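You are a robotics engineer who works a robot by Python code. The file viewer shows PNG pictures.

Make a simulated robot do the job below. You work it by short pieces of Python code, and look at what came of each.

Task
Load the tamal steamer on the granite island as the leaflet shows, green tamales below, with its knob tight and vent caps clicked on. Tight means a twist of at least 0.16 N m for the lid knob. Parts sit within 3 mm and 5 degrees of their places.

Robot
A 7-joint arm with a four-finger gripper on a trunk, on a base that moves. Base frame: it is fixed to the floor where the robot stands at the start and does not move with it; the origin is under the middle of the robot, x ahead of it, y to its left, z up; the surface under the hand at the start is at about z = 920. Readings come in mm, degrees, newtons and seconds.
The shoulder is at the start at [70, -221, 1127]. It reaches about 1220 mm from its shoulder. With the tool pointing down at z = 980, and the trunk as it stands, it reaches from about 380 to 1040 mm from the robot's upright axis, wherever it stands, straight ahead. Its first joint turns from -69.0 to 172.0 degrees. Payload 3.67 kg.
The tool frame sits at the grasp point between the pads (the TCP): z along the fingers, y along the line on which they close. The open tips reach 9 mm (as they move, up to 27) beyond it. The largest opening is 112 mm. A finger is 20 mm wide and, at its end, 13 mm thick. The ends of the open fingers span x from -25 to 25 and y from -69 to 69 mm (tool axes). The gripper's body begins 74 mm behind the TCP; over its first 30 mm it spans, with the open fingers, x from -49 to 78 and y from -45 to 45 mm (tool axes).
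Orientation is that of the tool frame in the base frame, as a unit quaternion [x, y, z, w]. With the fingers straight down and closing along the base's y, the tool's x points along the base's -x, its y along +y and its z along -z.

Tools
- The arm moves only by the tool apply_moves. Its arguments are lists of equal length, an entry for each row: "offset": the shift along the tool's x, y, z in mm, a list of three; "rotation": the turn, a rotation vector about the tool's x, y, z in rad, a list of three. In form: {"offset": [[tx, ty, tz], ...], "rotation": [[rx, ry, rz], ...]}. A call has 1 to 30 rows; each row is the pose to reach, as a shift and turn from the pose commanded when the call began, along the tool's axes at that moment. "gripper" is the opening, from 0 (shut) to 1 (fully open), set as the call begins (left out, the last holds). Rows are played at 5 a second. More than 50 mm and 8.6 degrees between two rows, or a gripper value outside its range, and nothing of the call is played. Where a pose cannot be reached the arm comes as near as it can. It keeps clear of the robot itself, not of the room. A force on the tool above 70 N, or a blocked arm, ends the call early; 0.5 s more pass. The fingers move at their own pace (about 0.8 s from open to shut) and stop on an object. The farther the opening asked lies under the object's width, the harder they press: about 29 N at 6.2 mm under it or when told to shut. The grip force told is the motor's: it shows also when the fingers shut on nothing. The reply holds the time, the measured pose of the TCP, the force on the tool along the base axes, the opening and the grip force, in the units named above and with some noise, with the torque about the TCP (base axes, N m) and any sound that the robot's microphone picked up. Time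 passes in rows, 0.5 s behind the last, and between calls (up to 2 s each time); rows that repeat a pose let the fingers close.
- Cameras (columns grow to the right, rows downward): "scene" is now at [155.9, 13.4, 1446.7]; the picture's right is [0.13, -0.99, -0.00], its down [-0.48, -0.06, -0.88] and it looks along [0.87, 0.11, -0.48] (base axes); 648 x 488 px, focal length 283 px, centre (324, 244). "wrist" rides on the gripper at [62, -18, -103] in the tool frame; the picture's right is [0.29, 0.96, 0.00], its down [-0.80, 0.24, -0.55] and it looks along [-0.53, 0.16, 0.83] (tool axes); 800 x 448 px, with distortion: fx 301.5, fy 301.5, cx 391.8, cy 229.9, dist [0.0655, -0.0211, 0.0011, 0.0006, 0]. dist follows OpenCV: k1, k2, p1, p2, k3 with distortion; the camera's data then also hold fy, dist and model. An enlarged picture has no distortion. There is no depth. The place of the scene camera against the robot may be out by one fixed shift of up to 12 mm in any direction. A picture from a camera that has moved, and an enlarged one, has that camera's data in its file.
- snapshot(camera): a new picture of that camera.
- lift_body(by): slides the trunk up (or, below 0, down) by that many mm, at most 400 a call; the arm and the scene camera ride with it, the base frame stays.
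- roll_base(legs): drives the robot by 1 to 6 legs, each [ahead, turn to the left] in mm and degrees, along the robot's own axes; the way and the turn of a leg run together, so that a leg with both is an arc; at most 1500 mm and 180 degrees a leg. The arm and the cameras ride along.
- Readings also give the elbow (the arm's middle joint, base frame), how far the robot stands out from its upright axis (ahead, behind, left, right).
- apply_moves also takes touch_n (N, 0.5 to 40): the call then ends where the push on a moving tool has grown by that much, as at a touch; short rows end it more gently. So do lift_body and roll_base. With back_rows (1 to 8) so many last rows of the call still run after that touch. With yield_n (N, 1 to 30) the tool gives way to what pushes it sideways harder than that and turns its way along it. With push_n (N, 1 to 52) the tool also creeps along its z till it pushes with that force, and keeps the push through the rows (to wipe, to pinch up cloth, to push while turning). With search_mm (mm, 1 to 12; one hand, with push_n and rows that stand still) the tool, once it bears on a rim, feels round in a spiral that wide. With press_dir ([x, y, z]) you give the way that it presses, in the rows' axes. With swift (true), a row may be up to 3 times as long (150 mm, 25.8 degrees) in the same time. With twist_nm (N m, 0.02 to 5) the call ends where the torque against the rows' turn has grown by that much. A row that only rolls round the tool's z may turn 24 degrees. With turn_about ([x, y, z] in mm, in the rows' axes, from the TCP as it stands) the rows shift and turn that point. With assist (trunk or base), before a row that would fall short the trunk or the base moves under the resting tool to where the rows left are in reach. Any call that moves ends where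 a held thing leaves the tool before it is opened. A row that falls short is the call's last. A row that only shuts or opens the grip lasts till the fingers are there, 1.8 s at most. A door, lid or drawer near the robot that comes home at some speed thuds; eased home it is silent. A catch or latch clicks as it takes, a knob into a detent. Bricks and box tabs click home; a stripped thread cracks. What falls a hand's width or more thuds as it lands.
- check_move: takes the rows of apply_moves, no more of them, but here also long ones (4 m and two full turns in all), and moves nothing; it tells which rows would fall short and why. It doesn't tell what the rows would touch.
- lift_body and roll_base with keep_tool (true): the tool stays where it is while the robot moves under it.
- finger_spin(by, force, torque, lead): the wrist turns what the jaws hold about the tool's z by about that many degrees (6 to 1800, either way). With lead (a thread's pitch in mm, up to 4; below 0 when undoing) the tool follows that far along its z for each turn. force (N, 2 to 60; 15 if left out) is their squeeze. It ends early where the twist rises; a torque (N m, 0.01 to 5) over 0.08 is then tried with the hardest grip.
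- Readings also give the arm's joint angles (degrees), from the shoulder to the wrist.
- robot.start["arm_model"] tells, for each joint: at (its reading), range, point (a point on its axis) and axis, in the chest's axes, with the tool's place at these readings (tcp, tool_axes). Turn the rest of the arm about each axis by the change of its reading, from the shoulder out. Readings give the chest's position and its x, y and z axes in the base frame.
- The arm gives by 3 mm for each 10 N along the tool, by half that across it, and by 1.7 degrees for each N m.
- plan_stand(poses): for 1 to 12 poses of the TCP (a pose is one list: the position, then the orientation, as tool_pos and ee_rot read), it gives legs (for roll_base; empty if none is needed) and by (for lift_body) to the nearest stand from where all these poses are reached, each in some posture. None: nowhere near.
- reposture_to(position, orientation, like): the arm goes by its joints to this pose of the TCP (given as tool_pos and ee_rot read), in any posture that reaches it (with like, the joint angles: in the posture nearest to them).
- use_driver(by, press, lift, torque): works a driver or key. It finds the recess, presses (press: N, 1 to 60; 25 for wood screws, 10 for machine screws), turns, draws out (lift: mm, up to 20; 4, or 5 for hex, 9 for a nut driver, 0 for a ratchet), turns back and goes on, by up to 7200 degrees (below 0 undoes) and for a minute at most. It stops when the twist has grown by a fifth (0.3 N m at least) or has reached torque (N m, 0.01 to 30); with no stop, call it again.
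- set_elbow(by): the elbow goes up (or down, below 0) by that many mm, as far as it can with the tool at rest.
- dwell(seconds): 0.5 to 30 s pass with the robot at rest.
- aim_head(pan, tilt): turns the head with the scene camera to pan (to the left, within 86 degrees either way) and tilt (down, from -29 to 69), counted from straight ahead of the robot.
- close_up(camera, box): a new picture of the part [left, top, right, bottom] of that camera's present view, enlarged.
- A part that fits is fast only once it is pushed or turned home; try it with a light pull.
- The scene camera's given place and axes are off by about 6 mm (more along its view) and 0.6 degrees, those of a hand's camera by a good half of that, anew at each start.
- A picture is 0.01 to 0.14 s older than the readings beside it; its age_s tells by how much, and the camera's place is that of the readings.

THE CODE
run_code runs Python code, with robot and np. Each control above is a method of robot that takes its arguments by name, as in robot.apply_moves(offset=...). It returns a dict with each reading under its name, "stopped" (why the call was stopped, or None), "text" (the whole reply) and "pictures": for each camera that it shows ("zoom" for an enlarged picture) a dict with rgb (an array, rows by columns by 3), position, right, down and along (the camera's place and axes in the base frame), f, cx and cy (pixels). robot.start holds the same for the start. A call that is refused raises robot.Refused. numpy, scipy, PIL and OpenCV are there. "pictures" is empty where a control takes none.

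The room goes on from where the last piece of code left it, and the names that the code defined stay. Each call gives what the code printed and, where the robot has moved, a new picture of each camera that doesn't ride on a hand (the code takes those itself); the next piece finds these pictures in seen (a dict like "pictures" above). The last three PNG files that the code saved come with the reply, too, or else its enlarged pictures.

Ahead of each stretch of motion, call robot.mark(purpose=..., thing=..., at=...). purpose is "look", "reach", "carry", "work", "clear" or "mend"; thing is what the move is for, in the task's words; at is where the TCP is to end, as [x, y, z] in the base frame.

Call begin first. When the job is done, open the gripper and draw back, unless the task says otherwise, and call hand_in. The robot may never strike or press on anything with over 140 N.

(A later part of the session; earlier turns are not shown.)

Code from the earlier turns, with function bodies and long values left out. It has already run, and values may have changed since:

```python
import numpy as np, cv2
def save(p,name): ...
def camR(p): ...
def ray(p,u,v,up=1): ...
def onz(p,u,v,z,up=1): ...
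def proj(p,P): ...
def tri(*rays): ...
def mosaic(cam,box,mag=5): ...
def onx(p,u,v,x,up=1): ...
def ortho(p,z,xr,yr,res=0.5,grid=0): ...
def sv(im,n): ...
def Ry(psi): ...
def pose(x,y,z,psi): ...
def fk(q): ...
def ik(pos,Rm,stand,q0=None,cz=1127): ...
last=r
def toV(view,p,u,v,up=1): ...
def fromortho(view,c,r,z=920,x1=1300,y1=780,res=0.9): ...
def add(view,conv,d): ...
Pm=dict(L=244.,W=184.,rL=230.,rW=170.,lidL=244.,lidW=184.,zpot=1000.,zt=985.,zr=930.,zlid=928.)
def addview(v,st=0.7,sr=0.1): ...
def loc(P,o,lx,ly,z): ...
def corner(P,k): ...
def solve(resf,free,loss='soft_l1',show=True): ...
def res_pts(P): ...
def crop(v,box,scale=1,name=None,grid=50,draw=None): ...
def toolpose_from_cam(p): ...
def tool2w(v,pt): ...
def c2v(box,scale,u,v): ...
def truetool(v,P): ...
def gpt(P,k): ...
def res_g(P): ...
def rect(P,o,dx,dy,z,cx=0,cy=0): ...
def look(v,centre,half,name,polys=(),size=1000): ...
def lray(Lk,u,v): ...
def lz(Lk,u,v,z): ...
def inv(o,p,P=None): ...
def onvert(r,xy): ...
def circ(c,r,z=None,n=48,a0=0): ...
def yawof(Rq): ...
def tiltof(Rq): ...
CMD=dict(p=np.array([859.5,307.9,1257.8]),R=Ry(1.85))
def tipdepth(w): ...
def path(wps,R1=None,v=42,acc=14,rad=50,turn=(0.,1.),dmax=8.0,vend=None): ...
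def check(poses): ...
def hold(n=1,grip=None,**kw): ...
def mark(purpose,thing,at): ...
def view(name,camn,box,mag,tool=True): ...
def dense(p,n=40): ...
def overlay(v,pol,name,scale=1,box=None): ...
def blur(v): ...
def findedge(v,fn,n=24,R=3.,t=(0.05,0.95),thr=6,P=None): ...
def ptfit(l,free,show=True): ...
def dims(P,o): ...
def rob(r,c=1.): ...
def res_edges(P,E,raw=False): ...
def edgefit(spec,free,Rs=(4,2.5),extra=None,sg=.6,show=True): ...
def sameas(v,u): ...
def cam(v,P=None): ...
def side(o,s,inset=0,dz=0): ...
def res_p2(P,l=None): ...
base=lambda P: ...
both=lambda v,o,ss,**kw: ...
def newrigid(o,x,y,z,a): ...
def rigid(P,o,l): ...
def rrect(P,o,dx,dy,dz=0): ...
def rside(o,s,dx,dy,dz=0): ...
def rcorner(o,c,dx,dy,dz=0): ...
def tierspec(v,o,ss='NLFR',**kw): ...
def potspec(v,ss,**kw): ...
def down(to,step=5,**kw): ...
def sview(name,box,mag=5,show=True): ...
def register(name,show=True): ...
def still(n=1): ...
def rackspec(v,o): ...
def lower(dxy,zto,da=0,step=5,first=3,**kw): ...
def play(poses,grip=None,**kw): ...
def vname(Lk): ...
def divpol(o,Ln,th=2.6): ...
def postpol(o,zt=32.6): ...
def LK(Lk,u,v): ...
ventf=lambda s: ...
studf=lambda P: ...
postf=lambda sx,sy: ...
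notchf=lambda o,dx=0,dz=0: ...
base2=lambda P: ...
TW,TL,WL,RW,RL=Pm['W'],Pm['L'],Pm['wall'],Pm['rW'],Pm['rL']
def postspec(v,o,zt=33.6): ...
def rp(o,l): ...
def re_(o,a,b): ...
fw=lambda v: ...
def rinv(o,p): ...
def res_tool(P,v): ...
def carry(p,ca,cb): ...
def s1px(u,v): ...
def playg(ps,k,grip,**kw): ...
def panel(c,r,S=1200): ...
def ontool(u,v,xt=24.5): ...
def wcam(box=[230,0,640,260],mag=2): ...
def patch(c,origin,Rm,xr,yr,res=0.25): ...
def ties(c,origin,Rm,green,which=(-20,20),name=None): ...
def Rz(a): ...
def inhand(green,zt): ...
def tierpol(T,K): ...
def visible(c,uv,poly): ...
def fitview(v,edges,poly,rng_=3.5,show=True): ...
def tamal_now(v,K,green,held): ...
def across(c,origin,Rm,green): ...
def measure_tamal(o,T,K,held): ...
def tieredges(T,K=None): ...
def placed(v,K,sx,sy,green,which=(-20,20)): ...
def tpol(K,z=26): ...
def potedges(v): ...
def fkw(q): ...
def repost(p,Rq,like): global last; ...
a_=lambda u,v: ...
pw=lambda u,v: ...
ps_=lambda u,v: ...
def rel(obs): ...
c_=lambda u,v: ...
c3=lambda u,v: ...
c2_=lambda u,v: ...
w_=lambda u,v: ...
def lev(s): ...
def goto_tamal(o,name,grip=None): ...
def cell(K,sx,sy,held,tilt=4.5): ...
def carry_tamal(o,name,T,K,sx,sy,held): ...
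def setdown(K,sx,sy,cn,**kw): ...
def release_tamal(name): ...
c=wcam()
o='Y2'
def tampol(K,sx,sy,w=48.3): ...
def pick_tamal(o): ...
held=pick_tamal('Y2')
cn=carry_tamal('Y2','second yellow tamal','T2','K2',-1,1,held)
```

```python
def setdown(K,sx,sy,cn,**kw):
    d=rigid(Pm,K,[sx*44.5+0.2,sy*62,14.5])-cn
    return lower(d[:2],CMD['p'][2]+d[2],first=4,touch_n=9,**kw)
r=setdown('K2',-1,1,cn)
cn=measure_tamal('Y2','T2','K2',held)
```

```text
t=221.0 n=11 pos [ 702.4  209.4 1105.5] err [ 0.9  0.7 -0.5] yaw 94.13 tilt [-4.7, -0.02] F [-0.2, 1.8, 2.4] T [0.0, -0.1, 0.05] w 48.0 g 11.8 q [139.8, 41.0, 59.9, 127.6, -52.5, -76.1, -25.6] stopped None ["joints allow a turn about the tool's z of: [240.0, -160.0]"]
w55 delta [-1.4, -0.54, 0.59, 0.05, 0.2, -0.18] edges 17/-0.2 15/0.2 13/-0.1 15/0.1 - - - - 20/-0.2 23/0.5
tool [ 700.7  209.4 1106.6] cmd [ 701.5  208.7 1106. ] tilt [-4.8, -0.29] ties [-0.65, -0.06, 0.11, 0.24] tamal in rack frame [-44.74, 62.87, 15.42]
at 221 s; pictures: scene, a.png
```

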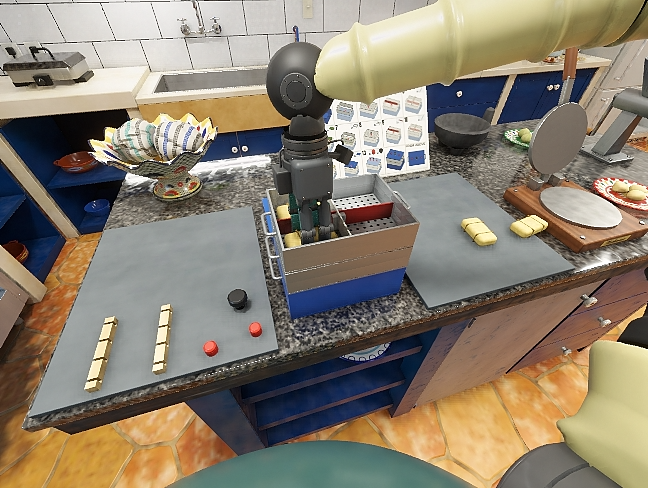

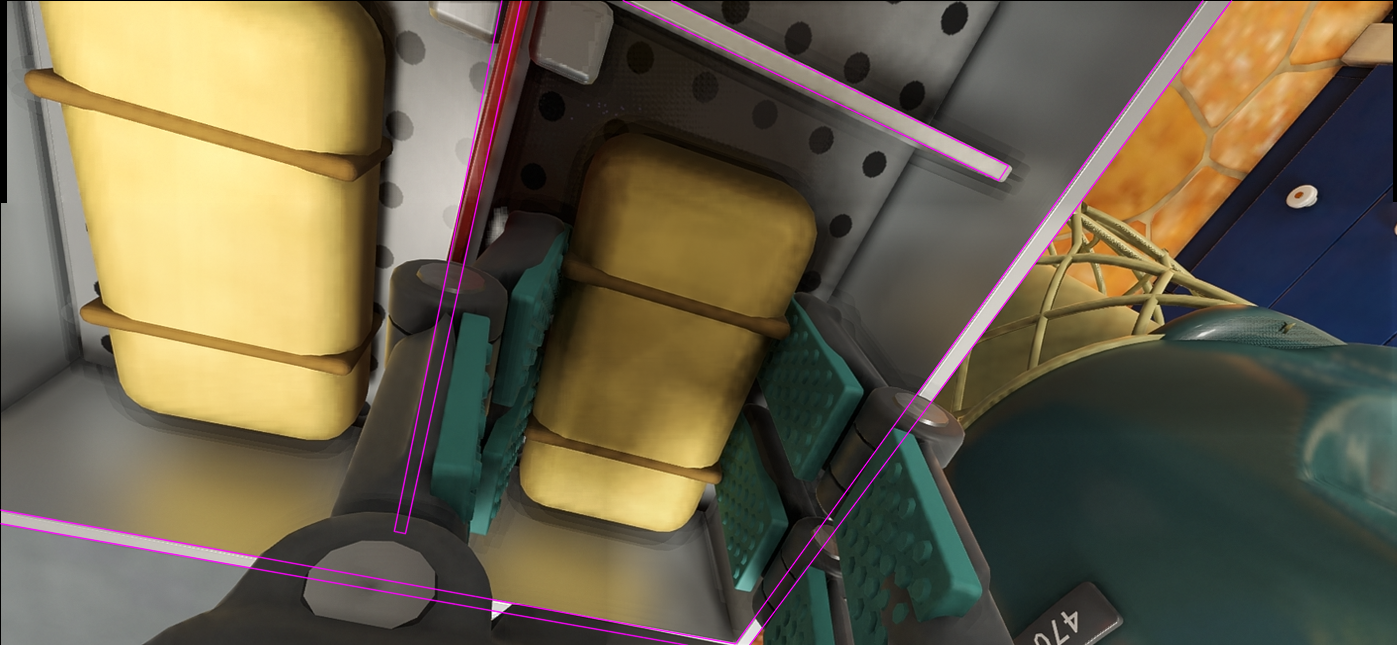

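```python
r=release_tamal('second yellow tamal')
assert r['grasp_force']<2 and np.abs(r['force']).max()<6
goto_tamal('Y3','third yellow tamal')
c=wcam();sv(c['rgb'],'b.png');o='Y3'
print(ties(c,loc(Pm,o,0,0,956.5),Rz(Pm[o+'a']),False,which=(-20,20)),across(c,loc(Pm,o,0,0,948),Rz(Pm[o+'a']),False))
sview('s56',[250,160,430,290],5.9)
C2=look('s56',rigid(Pm,'K2',[0,0,35]),150,'a.png',tierpol('T2','K2')+tampol('K2',1,1)+tampol('K2',-1,1),size=1500)
```

```text
t=222.0 n=1 pos [ 701.3  209.6 1106.3] err [-0.2  0.9  0.3] yaw 94.06 tilt [-4.71, -0.01] F [0.8, -0.7, -0.2] T [0.0, -0.02, 0.01] w 50.7 g 0.2 q [139.8, 41.0, 59.8, 127.6, -52.5, -76.1, -25.6] stopped None ['mean force: [0.42, 0.08, -0.2]', "joints allow a turn about the tool's z of: [240.0, -160.0]"]
t=226.6 n=20 pos [ 787.3 -242.9 1019.9] err [-0.8  0.6 -0.1] yaw -0.46 tilt [0.0, -0.11] F [-0.6, 0.4, -0.2] T [0.0, -0.01, -0.01] w 50.7 g 0.0 q [153.3, 83.2, 35.1, 112.2, -81.3, -95.2, 24.1] stopped None ["joints allow a turn about the tool's z of: [150.0, -190.0]"]
elbow [347.0, -436.3, 1194.4]
(np.float64(0.9864363444778803), np.float64(0.30749062490848406), np.float64(0.16356490254402162), np.float64(0.046396702096267006)) (np.float64(-1.625), np.float64(48.25))
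s56 n 53 reported [-0.2 -0.2  4.2] moved [-0.06, 0.44, 4.41] med res 0.14
at 227 s; pictures: scene, b.png, a.png
```

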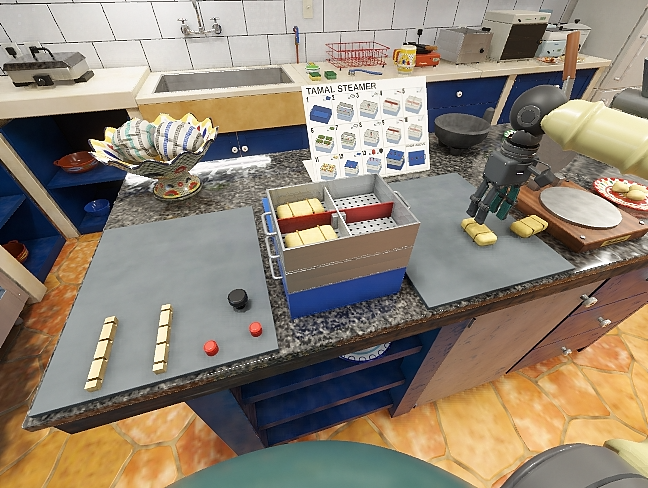

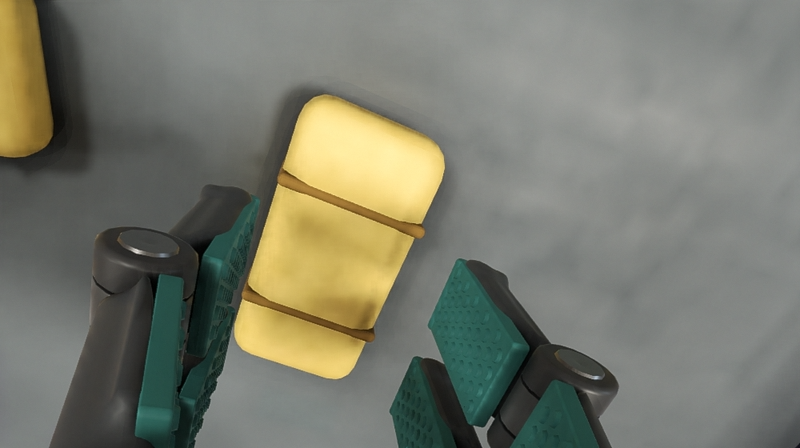

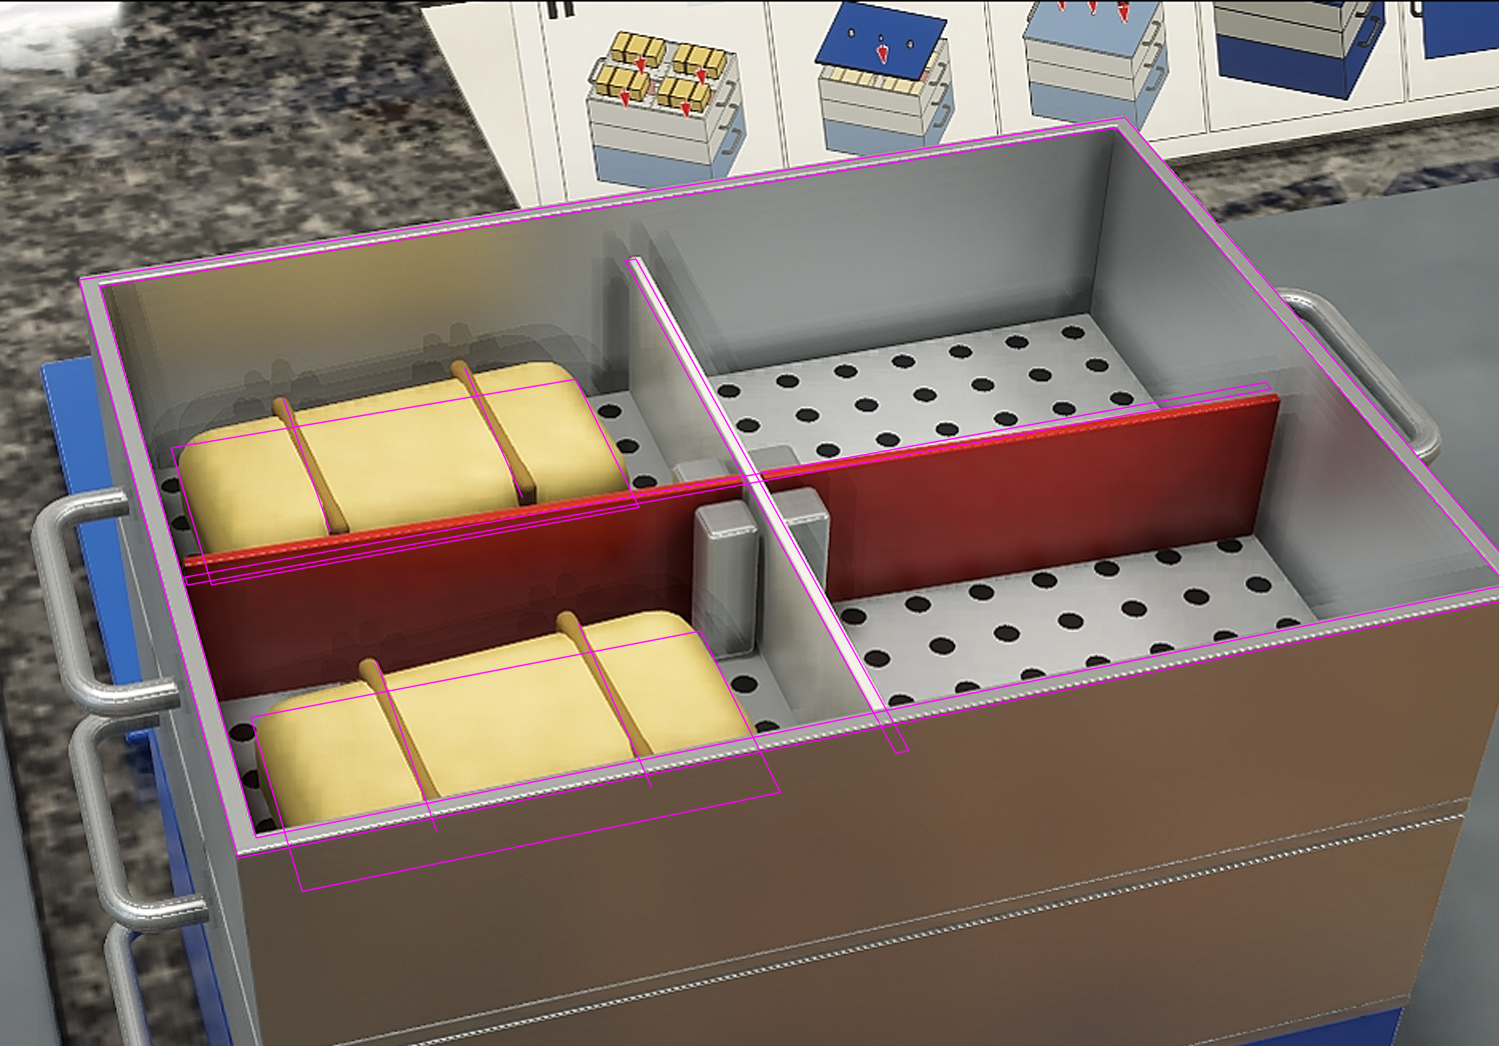

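```python
held=pick_tamal('Y3');print(held)
cn=carry_tamal('Y3','third yellow tamal','T2','K2',-1,-1,held)
```

```text
Y3 ties [0.99, 0.3, 0.16, 0.05] across [-1.6, 48.2]
t=228.1 n=5 pos [ 788.9 -246.   968.3] err [ 0.5 -1.9 -0.9] yaw -0.23 tilt [-0.0, 0.11] F [0.4, -0.8, 0.1] T [0.02, 0.03, -0.01] w 65.4 g 0.2 q [150.7, 84.4, 32.6, 113.0, -84.2, -91.0, 23.9] stopped None ["joints allow a turn about the tool's z of: [140.0, -190.0]"]
t=228.8 n=1 pos [ 787.6 -244.8  968.5] err [-0.8 -0.7 -0.7] yaw -0.23 tilt [0.22, 0.35] F [-1.7, -0.3, 1.6] T [0.03, 0.01, 0.03] w 47.9 g 11.5 q [150.8, 84.4, 32.7, 113.0, -84.1, -90.9, 23.9] stopped None ['mean force: [-0.28, 0.23, 0.7]', "joints allow a turn about the tool's z of: [140.0, -190.0]"]
in hand [-0.32, 0.61, 0.14, 0.26] zt 12.2
[ 0.3  0.  25.2]
t=233.0 n=19 pos [ 709.4   83.1 1156.5] err [ 0.6 -1.4  0.6] yaw 94.23 tilt [-4.53, -0.17] F [0.0, -1.0, -0.8] T [-0.01, -0.01, 0.0] w 47.9 g 11.4 q [146.8, 55.0, 56.1, 126.2, -53.1, -88.4, -36.3] stopped None ["joints allow a turn about the tool's z of: [220.0, -140.0]"]
elbow [474.3, -325.9, 1391.1]
w56 delta [-1.59, -1.48, -0.41, -0.15, 0.08, -0.24] edges 7/0.0 6/-1.3 - - 40/0.1 48/0.0 15/0.2 31/0.1 22/0.3 22/-0.1
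tool [ 708.5   83.6 1155.6] cmd [ 708.8   84.5 1155.9] tilt [-4.47, -0.13] ties [-0.48, 0.19, 0.15, 0.25] tamal in rack frame [-45.92, -62.9, 64.27]
at 233 s; pictures: scene, b.png, c.png, a.png
```

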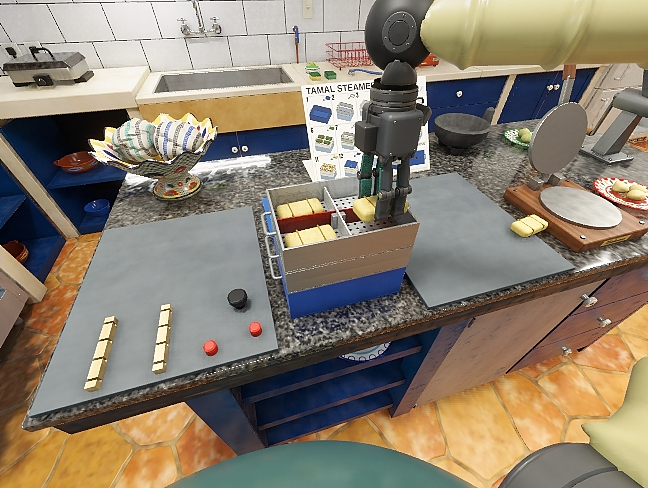

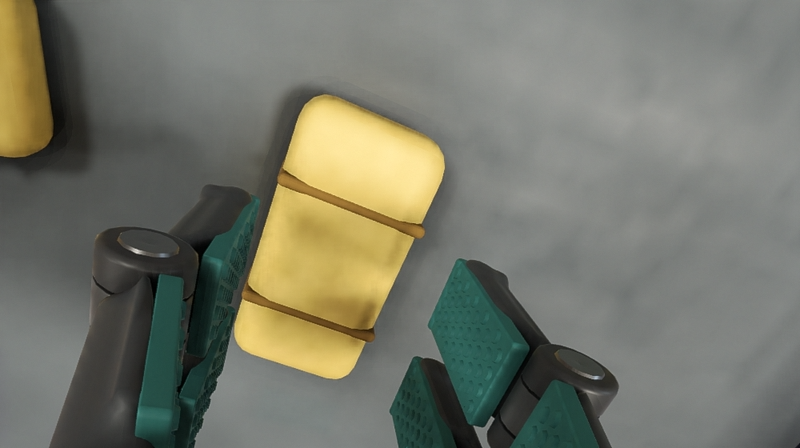

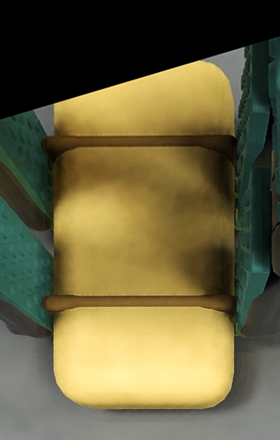

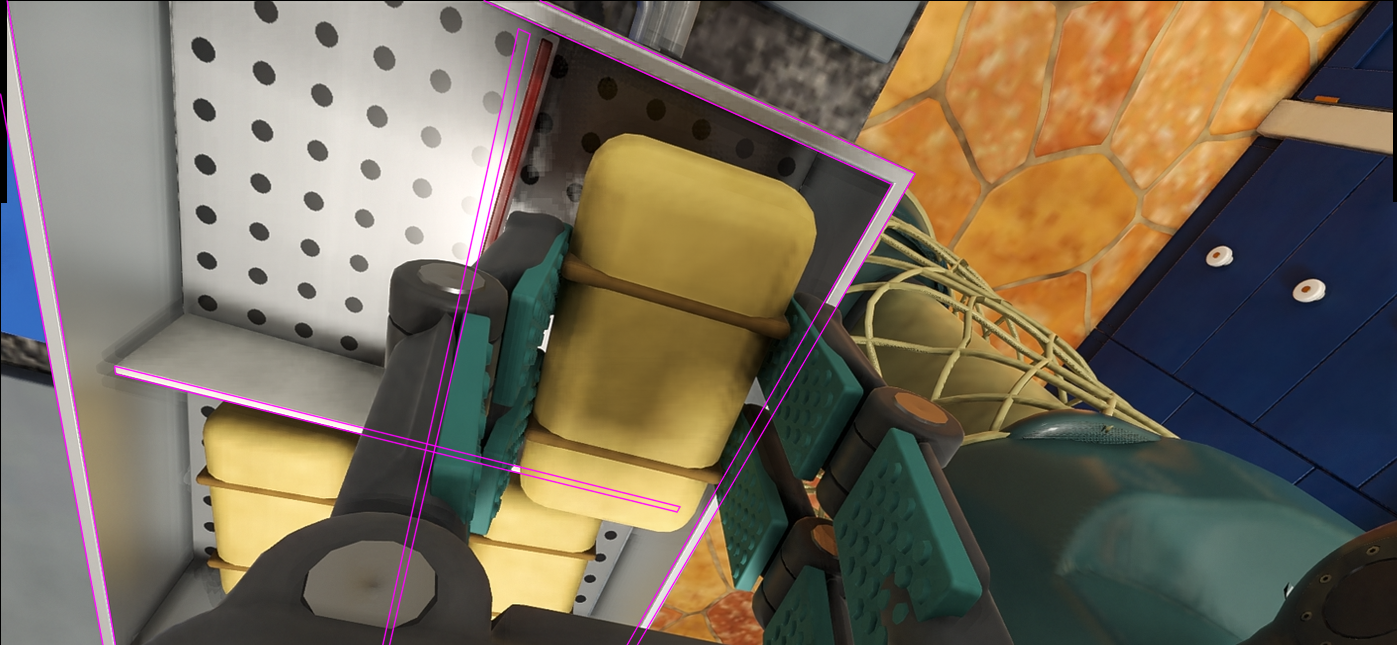

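```python
def setdown2(K,sx,sy,cn,x1,x2):
    p0=CMD['p'].copy();d1=rigid(Pm,K,[x1,sy*62,14.5])-cn;d2=rigid(Pm,K,[x2,sy*62,14.5])-cn;H=-d1[2];ps=[]
    for h in np.r_[4,np.linspace(4,H,11)[1:]]:
        s=np.clip((h-32)/12,0,1);d=d1*(1-s)+d2*s;ps.append((p0+[d[0],d[1],-h],CMD['R']))
    return play(ps,touch_n=9)
r=setdown2('K2',-1,-1,cn,-44.8,-44.1)
cn=measure_tamal('Y3','T2','K2',held)
```

```text
t=235.7 n=11 pos [ 711.6   85.4 1105.3] err [ 1.1 -0.2 -0.8] yaw 94.07 tilt [-4.36, -0.31] F [0.1, -1.9, 2.0] T [0.01, -0.05, -0.01] w 47.9 g 11.2 q [143.8, 55.5, 54.1, 128.9, -57.4, -84.3, -34.9] stopped None ["joints allow a turn about the tool's z of: [230.0, -140.0]"]
w57 delta [-0.78, 0.44, 0.18, 0.02, 0.18, -0.21] edges 8/-0.1 7/0.0 - - - - 26/-0.1 25/0.1 20/0.4 19/-0.4
tool [ 710.5   85.  1106.7] cmd [ 710.5   85.6 1106.1] tilt [-4.4, -0.5] ties [-0.48, 0.34, 0.09, 0.11] tamal in rack frame [-43.81, -61.78, 15.33]
at 236 s; pictures: scene, a.png
```

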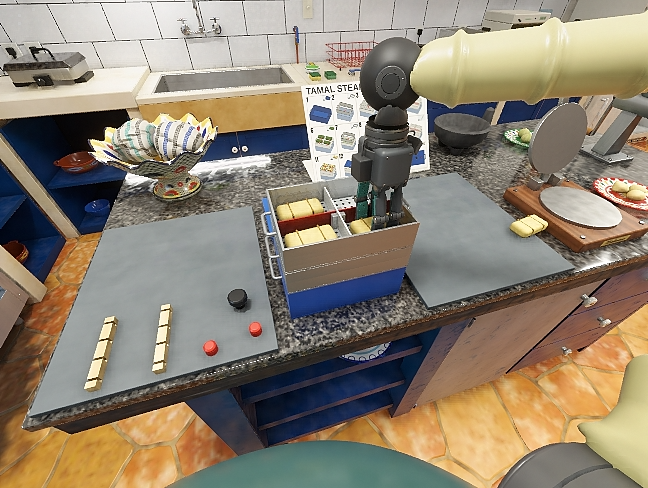

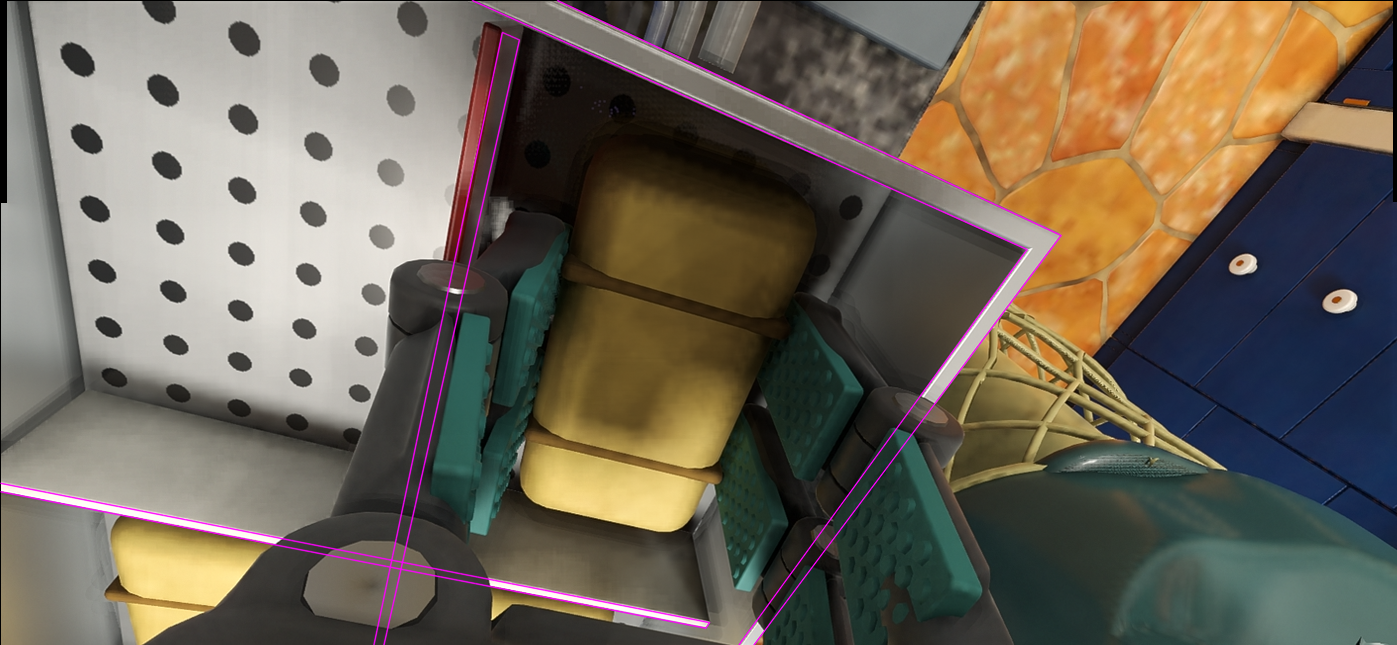

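```python
mark('clear','third yellow tamal',CMD['p']+[0,0,70]);r=hold(1,grip=49.5)
cn=measure_tamal('Y3','T2','K2',held)
sview('s58',[470,20,648,280],4)
c=cam('s58');o='Y4'
g=loc(Pm,o,0,0,969);Rm=Ry(Pm[o+'a'])
def boxp(g,Rm,x,y,z): return [g+Rm.apply([[a,b,zz] for a,b in((x[0],y[0]),(x[1],y[0]),(x[1],y[1]),(x[0],y[1]),(x[0],y[0]))]) for zz in z]
A=overlay('s58',boxp(g,Rm,(-49,100),(-45,45),(-74,-140))+[np.array([g,g+[0,0,250]])],'b.png',1.3)
```

```text
t=236.6 n=1 pos [ 712.1   85.6 1105.5] err [ 1.6  0.  -0.6] yaw 94.07 tilt [-4.45, -0.24] F [-1.1, -0.7, 0.7] T [-0.01, 0.03, -0.04] w 48.8 g 0.2 q [143.8, 55.4, 54.1, 128.8, -57.4, -84.3, -34.9] stopped None ['mean force: [-0.53, -0.17, 0.33]', "joints allow a turn about the tool's z of: [230.0, -140.0]"]
w58 delta [-0.35, -0.4, -0.16, 0.03, 0.05, 0.04] edges 8/-0.2 7/0.1 - - - - 27/-1.4 23/0.1 19/0.3 19/-0.3
tool [ 711.7   85.7 1106.8] cmd [ 710.5   85.6 1106.1] tilt [-4.36, -0.41] ties [-1.99, 2.05, 0.08, 0.77] tamal in rack frame [-42.4, -62.72, 15.43]
s58 n 43 reported [ 0.1 -0.3  3.9] moved [-0.39, -0.18, 4.03] med res 0.11
at 237 s; pictures: scene, a.png, b.png
```

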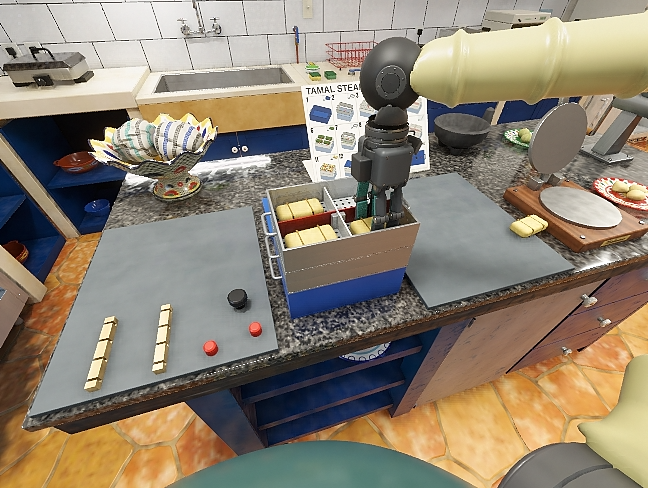

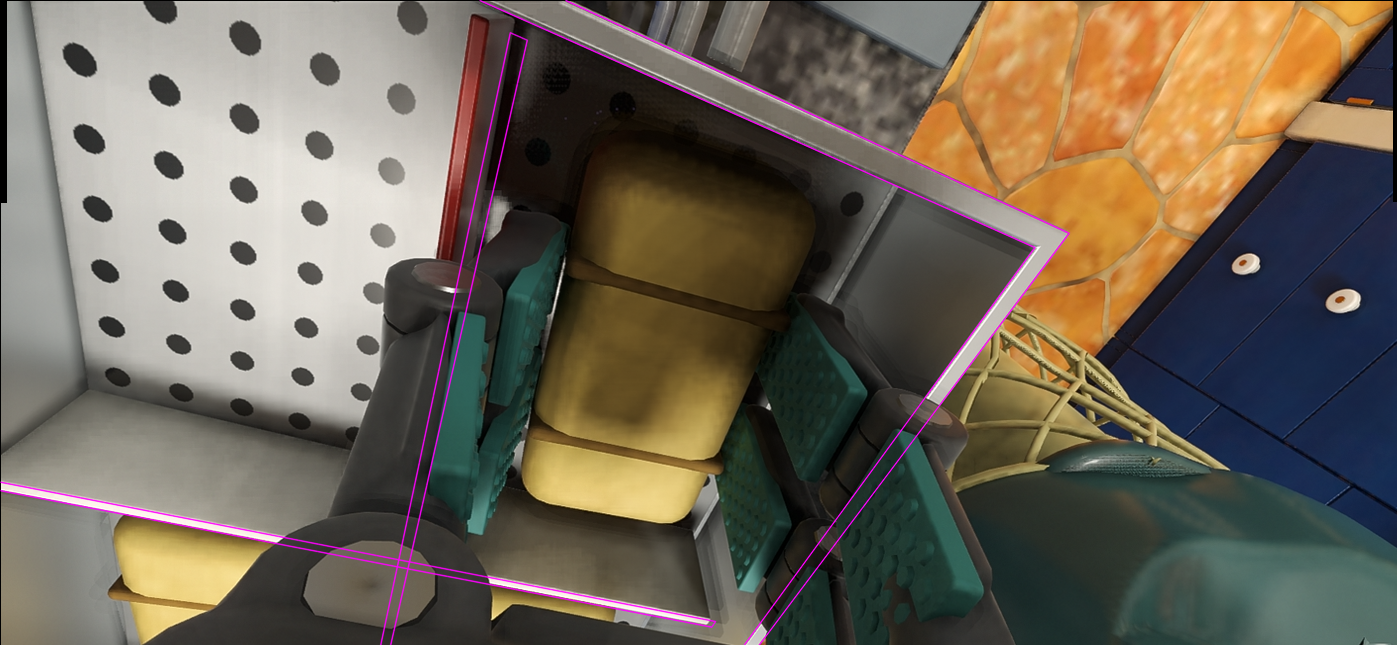

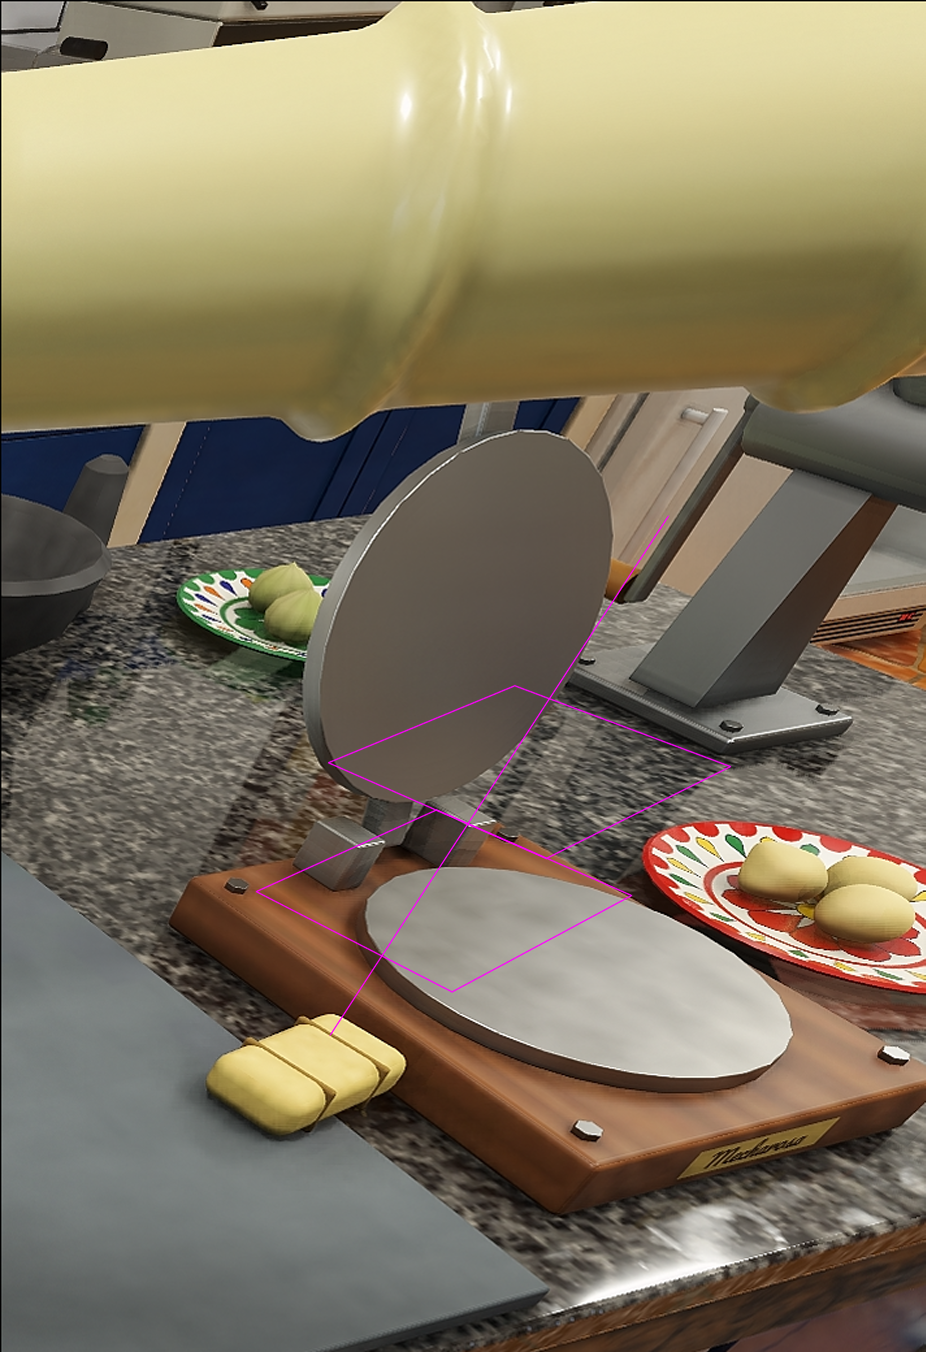

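```python
fl=lz(A,170,922,920);nl=lz(A,555,1212,920);print('base far-left',fl,'near-left',nl,'near right',lz(A,895,1127,920))
for z in (945,950,955): print(z,lz(A,190,880,z),lz(A,592,1165,z),'hinge',lz(A,350,889,z),lz(A,470,862,z))
h0=lz(A,350,889,950);ex=(fl-nl)/np.linalg.norm(fl-nl)
for uv in [(305,690),(335,580),(430,455),(530,432),(610,540),(390,800)]:
    o_,d_=lray(A,*uv);t=((h0-o_)@ex)/(d_@ex);print(uv,o_+d_*t)
print(np.round(boxp(g,Rm,(-49,100),(-45,45),(-74,))[0]))
print(np.round(g+Rm.apply([[a,b,27] for a in(-25,25) for b in(-50,50)])))
```

```text
base far-left [ 940. -443.  920.] near-left [ 684.4 -461.1  920. ] near right [ 698.  -683.8  920. ]
945 [ 945.9 -448.6  945. ] [ 689.4 -468.7  945. ] hinge [ 917.2 -534.5  945. ] [ 927.  -627.8  945. ]
950 [ 939.5 -441.1  950. ] [ 685.7 -461.   950. ] hinge [ 911.1 -526.1  950. ] [ 920.8 -618.5  950. ]
955 [ 933.2 -433.6  955. ] [ 682.  -453.3  955. ] hinge [ 905.  -517.7  955. ] [ 914.7 -609.1  955. ]
(305, 690) [ 902.8 -408.  1088.5]
(335, 580) [ 901.5 -390.1 1145.8]
(430, 455) [ 902.8 -408.5 1200.1]
(530, 432) [ 906.6 -462.4 1205.1]
(610, 540) [ 913.5 -559.  1146.7]
(390, 800) [ 910.3 -514.9 1009.8]
[[ 806. -326. 1043.]
 [ 851. -468. 1043.]
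 [ 765. -495. 1043.]
 [ 720. -353. 1043.]
 [ 806. -326. 1043.]]
[[ 818. -347.  942.]
 [ 723. -377.  942.]
 [ 833. -395.  942.]
 [ 738. -425.  942.]]
at 237 s; pictures: none, as the robot has not moved
```

```python
goto_tamal('Y4','fourth yellow tamal')
c=wcam();sv(c['rgb'],'b.png');o='Y4'
print(ties(c,loc(Pm,o,0,0,956.5),Rz(Pm[o+'a']),False,which=(-20,20),name='c.png'),across(c,loc(Pm,o,0,0,948),Rz(Pm[o+'a']),False))
sview('s59',[250,160,430,330],5.9)
C2=look('s59',rigid(Pm,'K2',[0,0,35]),150,'a.png',tierpol('T2','K2')+tampol('K2',1,1)+tampol('K2',-1,1)+tampol('K2',-1,-1),size=1500)
```

```text
t=240.8 n=18 pos [ 778.  -387.3 1020.3] err [ 0.2 -1.2  0.3] yaw 103.28 tilt [0.07, 0.09] F [0.6, 0.4, 0.0] T [0.02, 0.01, 0.0] w 48.8 g 0.0 q [150.1, 91.0, 44.4, 102.3, -88.7, -104.4, -93.8] stopped None ["joints allow a turn about the tool's z of: [260.0, -70.0]"]
elbow [316.5, -442.0, 1133.9]
(np.float64(1.1734683702158186), np.float64(-0.02279774824600068), np.float64(0.19415881484746936), np.float64(0.21863473131817912)) (np.float64(-1.75), np.float64(48.0))
s59 n 6 reported [  0.8 -23.6   4. ] moved [0.73, -23.48, 3.78] med res 21.91
at 241 s; pictures: scene, b.png, c.png, a.png
```

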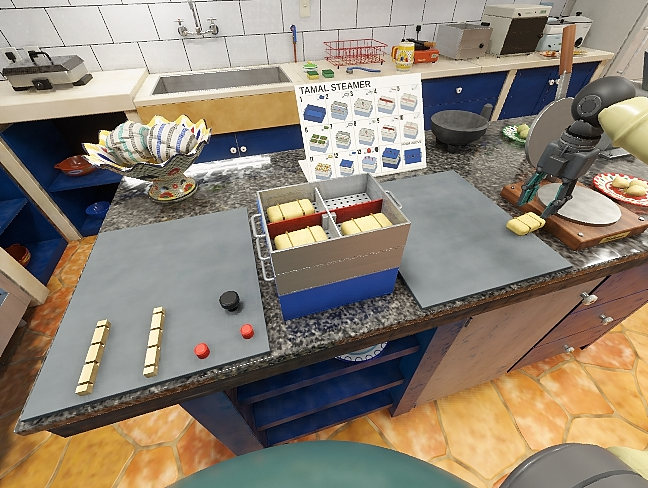

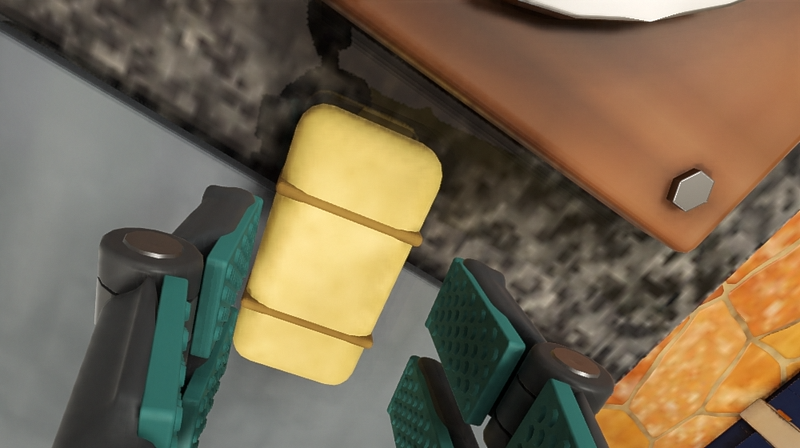

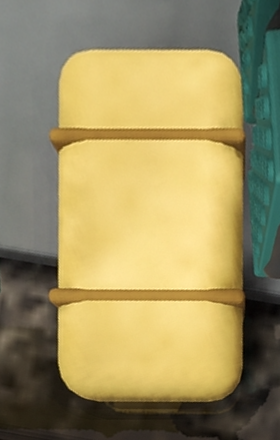

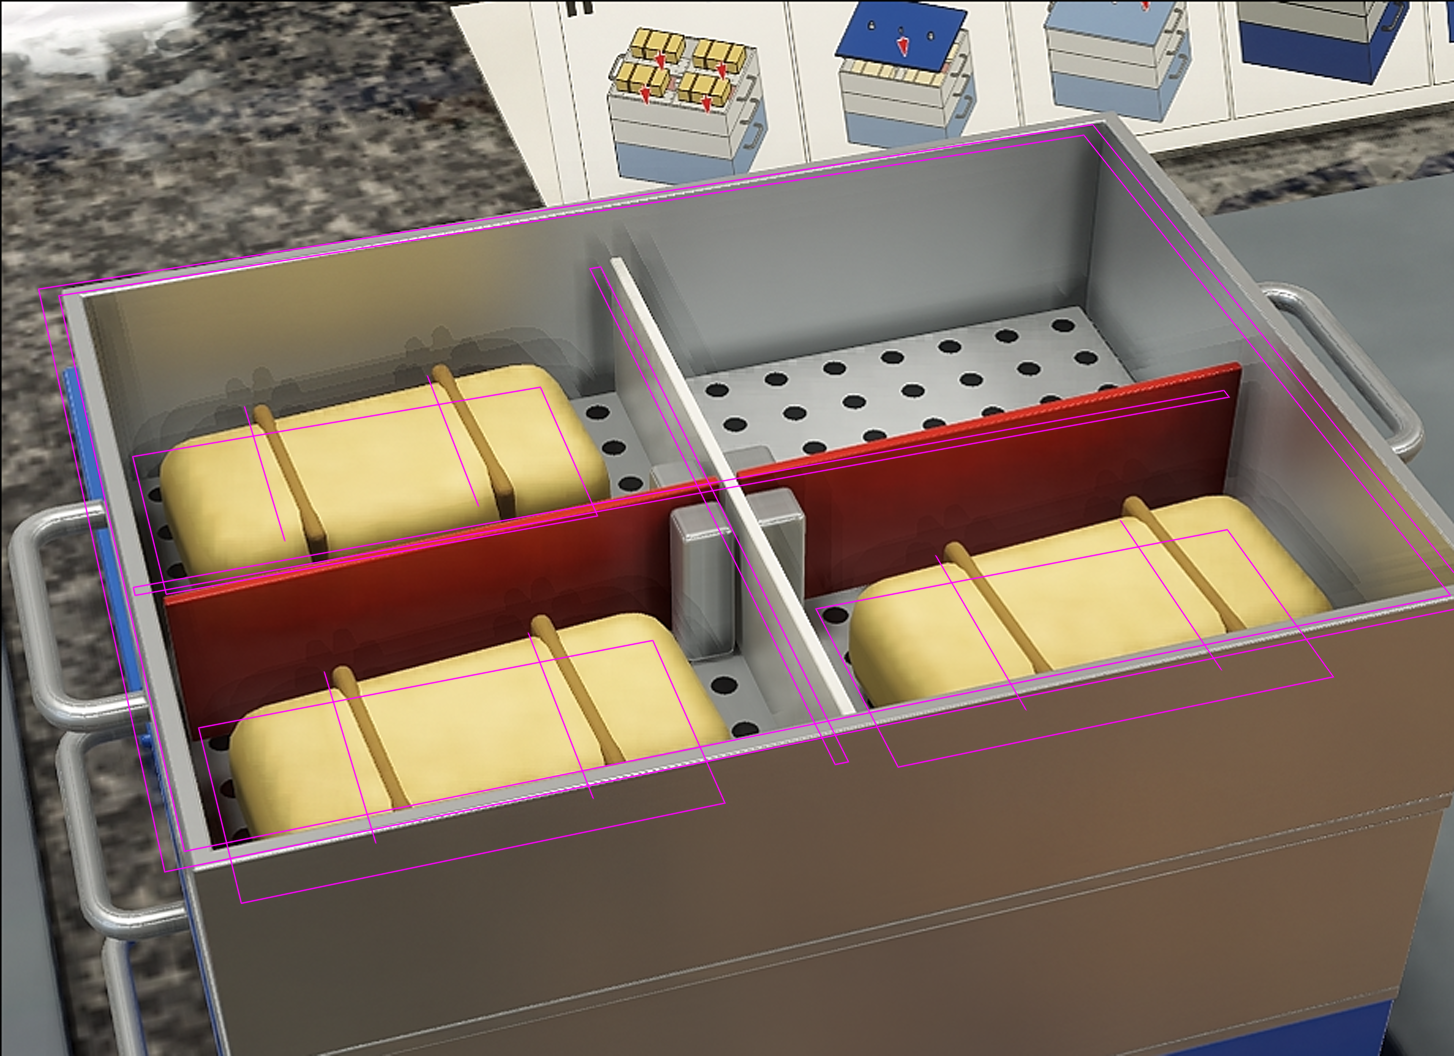

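```python
print(last['text'])
held=pick_tamal('Y4');print(held)
cn=carry_tamal('Y4','fourth yellow tamal','T2','K2',1,-1,held)
print(last['text'])
```

```text
time_s: 240.8
tool_pos: [778.0, -387.3, 1020.3]
ee_rot: [0.806, -0.592, 0.0, -0.001]
force: [0.6, 0.4, 0.0]
torque: [0.02, 0.01, 0.0]
width: 48.8
grasp_force: 0.0
joint angles: [150.1, 91.0, 44.4, 102.3, -88.7, -104.4, -93.8]
elbow: [316.5, -442.0, 1133.9]
joints allow a turn about the tool's z of: [260.0, -70.0]
trunk travel left (down, up): [-580.0, 260.0]
robot x, y, heading: [192.3, 295.1, 2.2]
stands out: [621.0, 280.0, 301.0, 831.0]
chest position: [193.2, 276.3, 1132.0]
chest axes: [[0.9995, 0.0312, -0.0002], [-0.0312, 0.9994, 0.0167], [0.0007, -0.0167, 0.9999]]
head pan, tilt: [-14.1, 43.9]
Y4 ties [1.17, -0.01, 0.19, 0.21] across [-1.8, 48.0]
t=243.1 n=5 pos [ 778.2 -385.4  969.7] err [1.1 0.5 0.5] yaw 103.85 tilt [0.09, -0.07] F [0.8, -0.5, 0.8] T [-0.01, 0.04, 0.02] w 66.0 g 0.0 q [147.7, 92.7, 42.0, 102.8, -90.7, -100.0, -95.0] stopped None ["joints allow a turn about the tool's z of: [260.0, -70.0]"]
t=244.3 n=1 pos [ 778.1 -384.7  969.6] err [1.  1.2 0.4] yaw 103.85 tilt [0.19, -0.13] F [0.4, 0.2, 4.4] T [-0.1, 0.0, 0.0] w 48.0 g 11.2 q [147.6, 92.9, 41.9, 102.2, -90.9, -99.7, -95.8] stopped None ['mean force: [-0.14, 0.08, 1.1]', "joints allow a turn about the tool's z of: [260.0, -70.0]"]
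in hand [-1.86, -0.04, 0.2, 0.37] zt 13.0
[ 1.9  0.  26. ]
t=248.4 n=18 pos [ 793.2   91.1 1156.2] err [-0.3 -1.1 -0.5] yaw 94.30 tilt [4.28, 0.23] F [0.0, 0.1, -0.8] T [0.02, 0.0, -0.04] w 48.0 g 11.0 q [143.5, 51.6, 56.2, 120.1, -61.5, -83.0, -39.0] stopped None ["joints allow a turn about the tool's z of: [240.0, -140.0]"]
elbow [505.2, -303.2, 1395.5]
w59 delta [0.03, -0.19, 0.85, -0.03, 0.17, -0.13] edges 23/-0.1 22/0.1 - - 13/0.7 7/-2.5 57/0.1 60/0.1 - -
tool [ 793.2   92.  1156.1] cmd [ 793.5   92.2 1156.7] tilt [4.17, 0.14] ties [-1.84, 0.11, 0.17, 0.44] tamal in rack frame [43.18, -62.11, 63.95]
time_s: 248.4
tool_pos: [793.2, 91.1, 1156.2]
ee_rot: [0.757, -0.653, 0.027, -0.026]
force: [0.0, 0.1, -0.8]
torque: [0.02, 0.0, -0.04]
width: 48.0
grasp_force: 11.0
joint angles: [143.5, 51.6, 56.2, 120.1, -61.5, -83.0, -39.0]
elbow: [505.2, -303.2, 1395.5]
joints allow a turn about the tool's z of: [240.0, -140.0]
trunk travel left (down, up): [-580.0, 260.0]
robot x, y, heading: [192.3, 295.1, 2.2]
stands out: [639.0, 280.0, 300.0, 704.0]
chest position: [193.0, 295.9, 1129.6]
chest axes: [[0.9995, 0.0314, -0.0002], [-0.0314, 0.9995, 0.0006], [0.0002, -0.0006, 1.0]]
head pan, tilt: [-14.1, 43.9]
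at 248 s; pictures: scene, b.png, c.png, a.png
```

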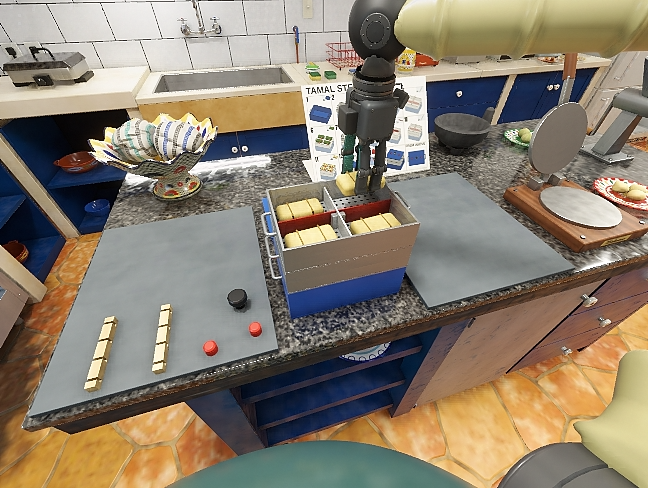

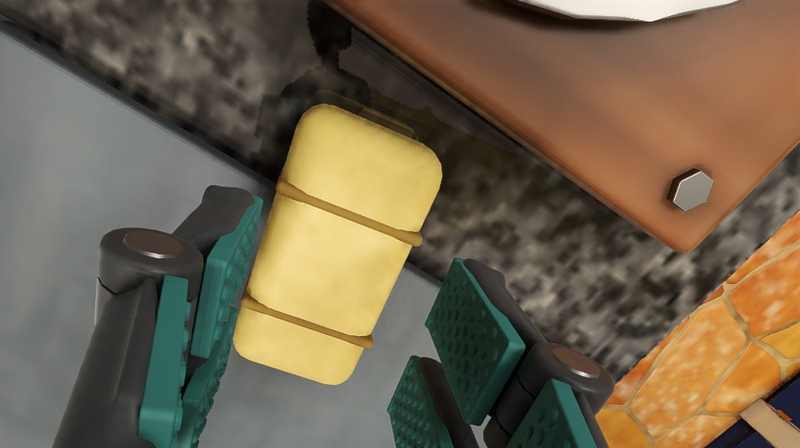

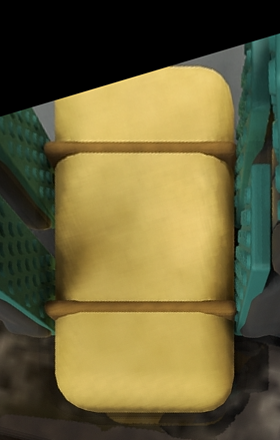

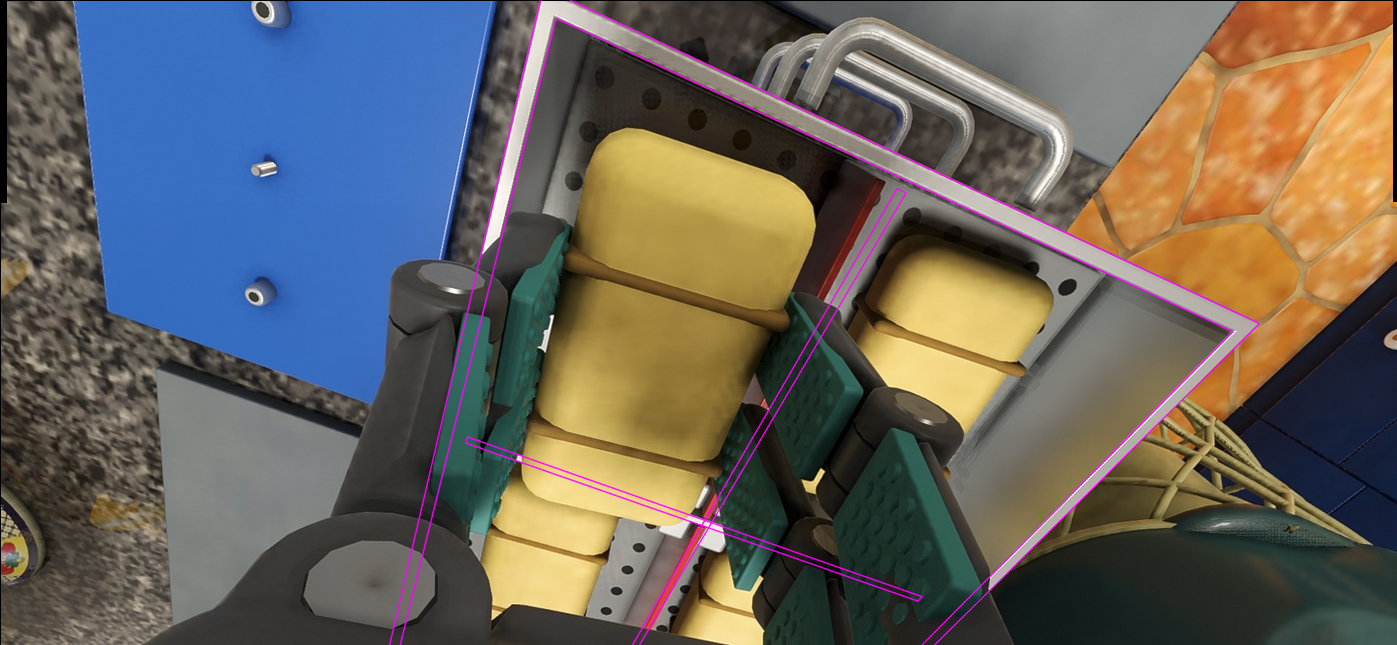

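```python
print({k:round(Pm[k],2) for k in Pm if k.startswith(('pot','T1','T2'))})
sview('s60',[240,160,440,335],5.9)
C2=look('s60',rigid(Pm,'K2',[0,0,-10]),165,'a.png',tierpol('T2','K2')+[rrect(Pm,'T1',TW,TL)]+tampol('K2',1,1)+tampol('K2',-1,1)+tampol('K2',-1,-1)+postpol('K2',33.6),size=1600)
```

```text
{'potx': 748.75, 'poty': 149.7, 'pota': 3.94, 'T1x': 747.23, 'T1y': 149.32, 'T1z': 1059.72, 'T1a': 3.99, 'T1u': 0.05, 'T1v': 0.01, 'T2x': 747.9, 'T2y': 148.77, 'T2z': 1115.79, 'T2a': 4.13, 'T2u': -0.01, 'T2v': 0.05}
s60 n 117 reported [ 0.2 -0.6  3.7] moved [0.13, -0.67, 3.71] med res 0.07
at 248 s; pictures: a.png
```

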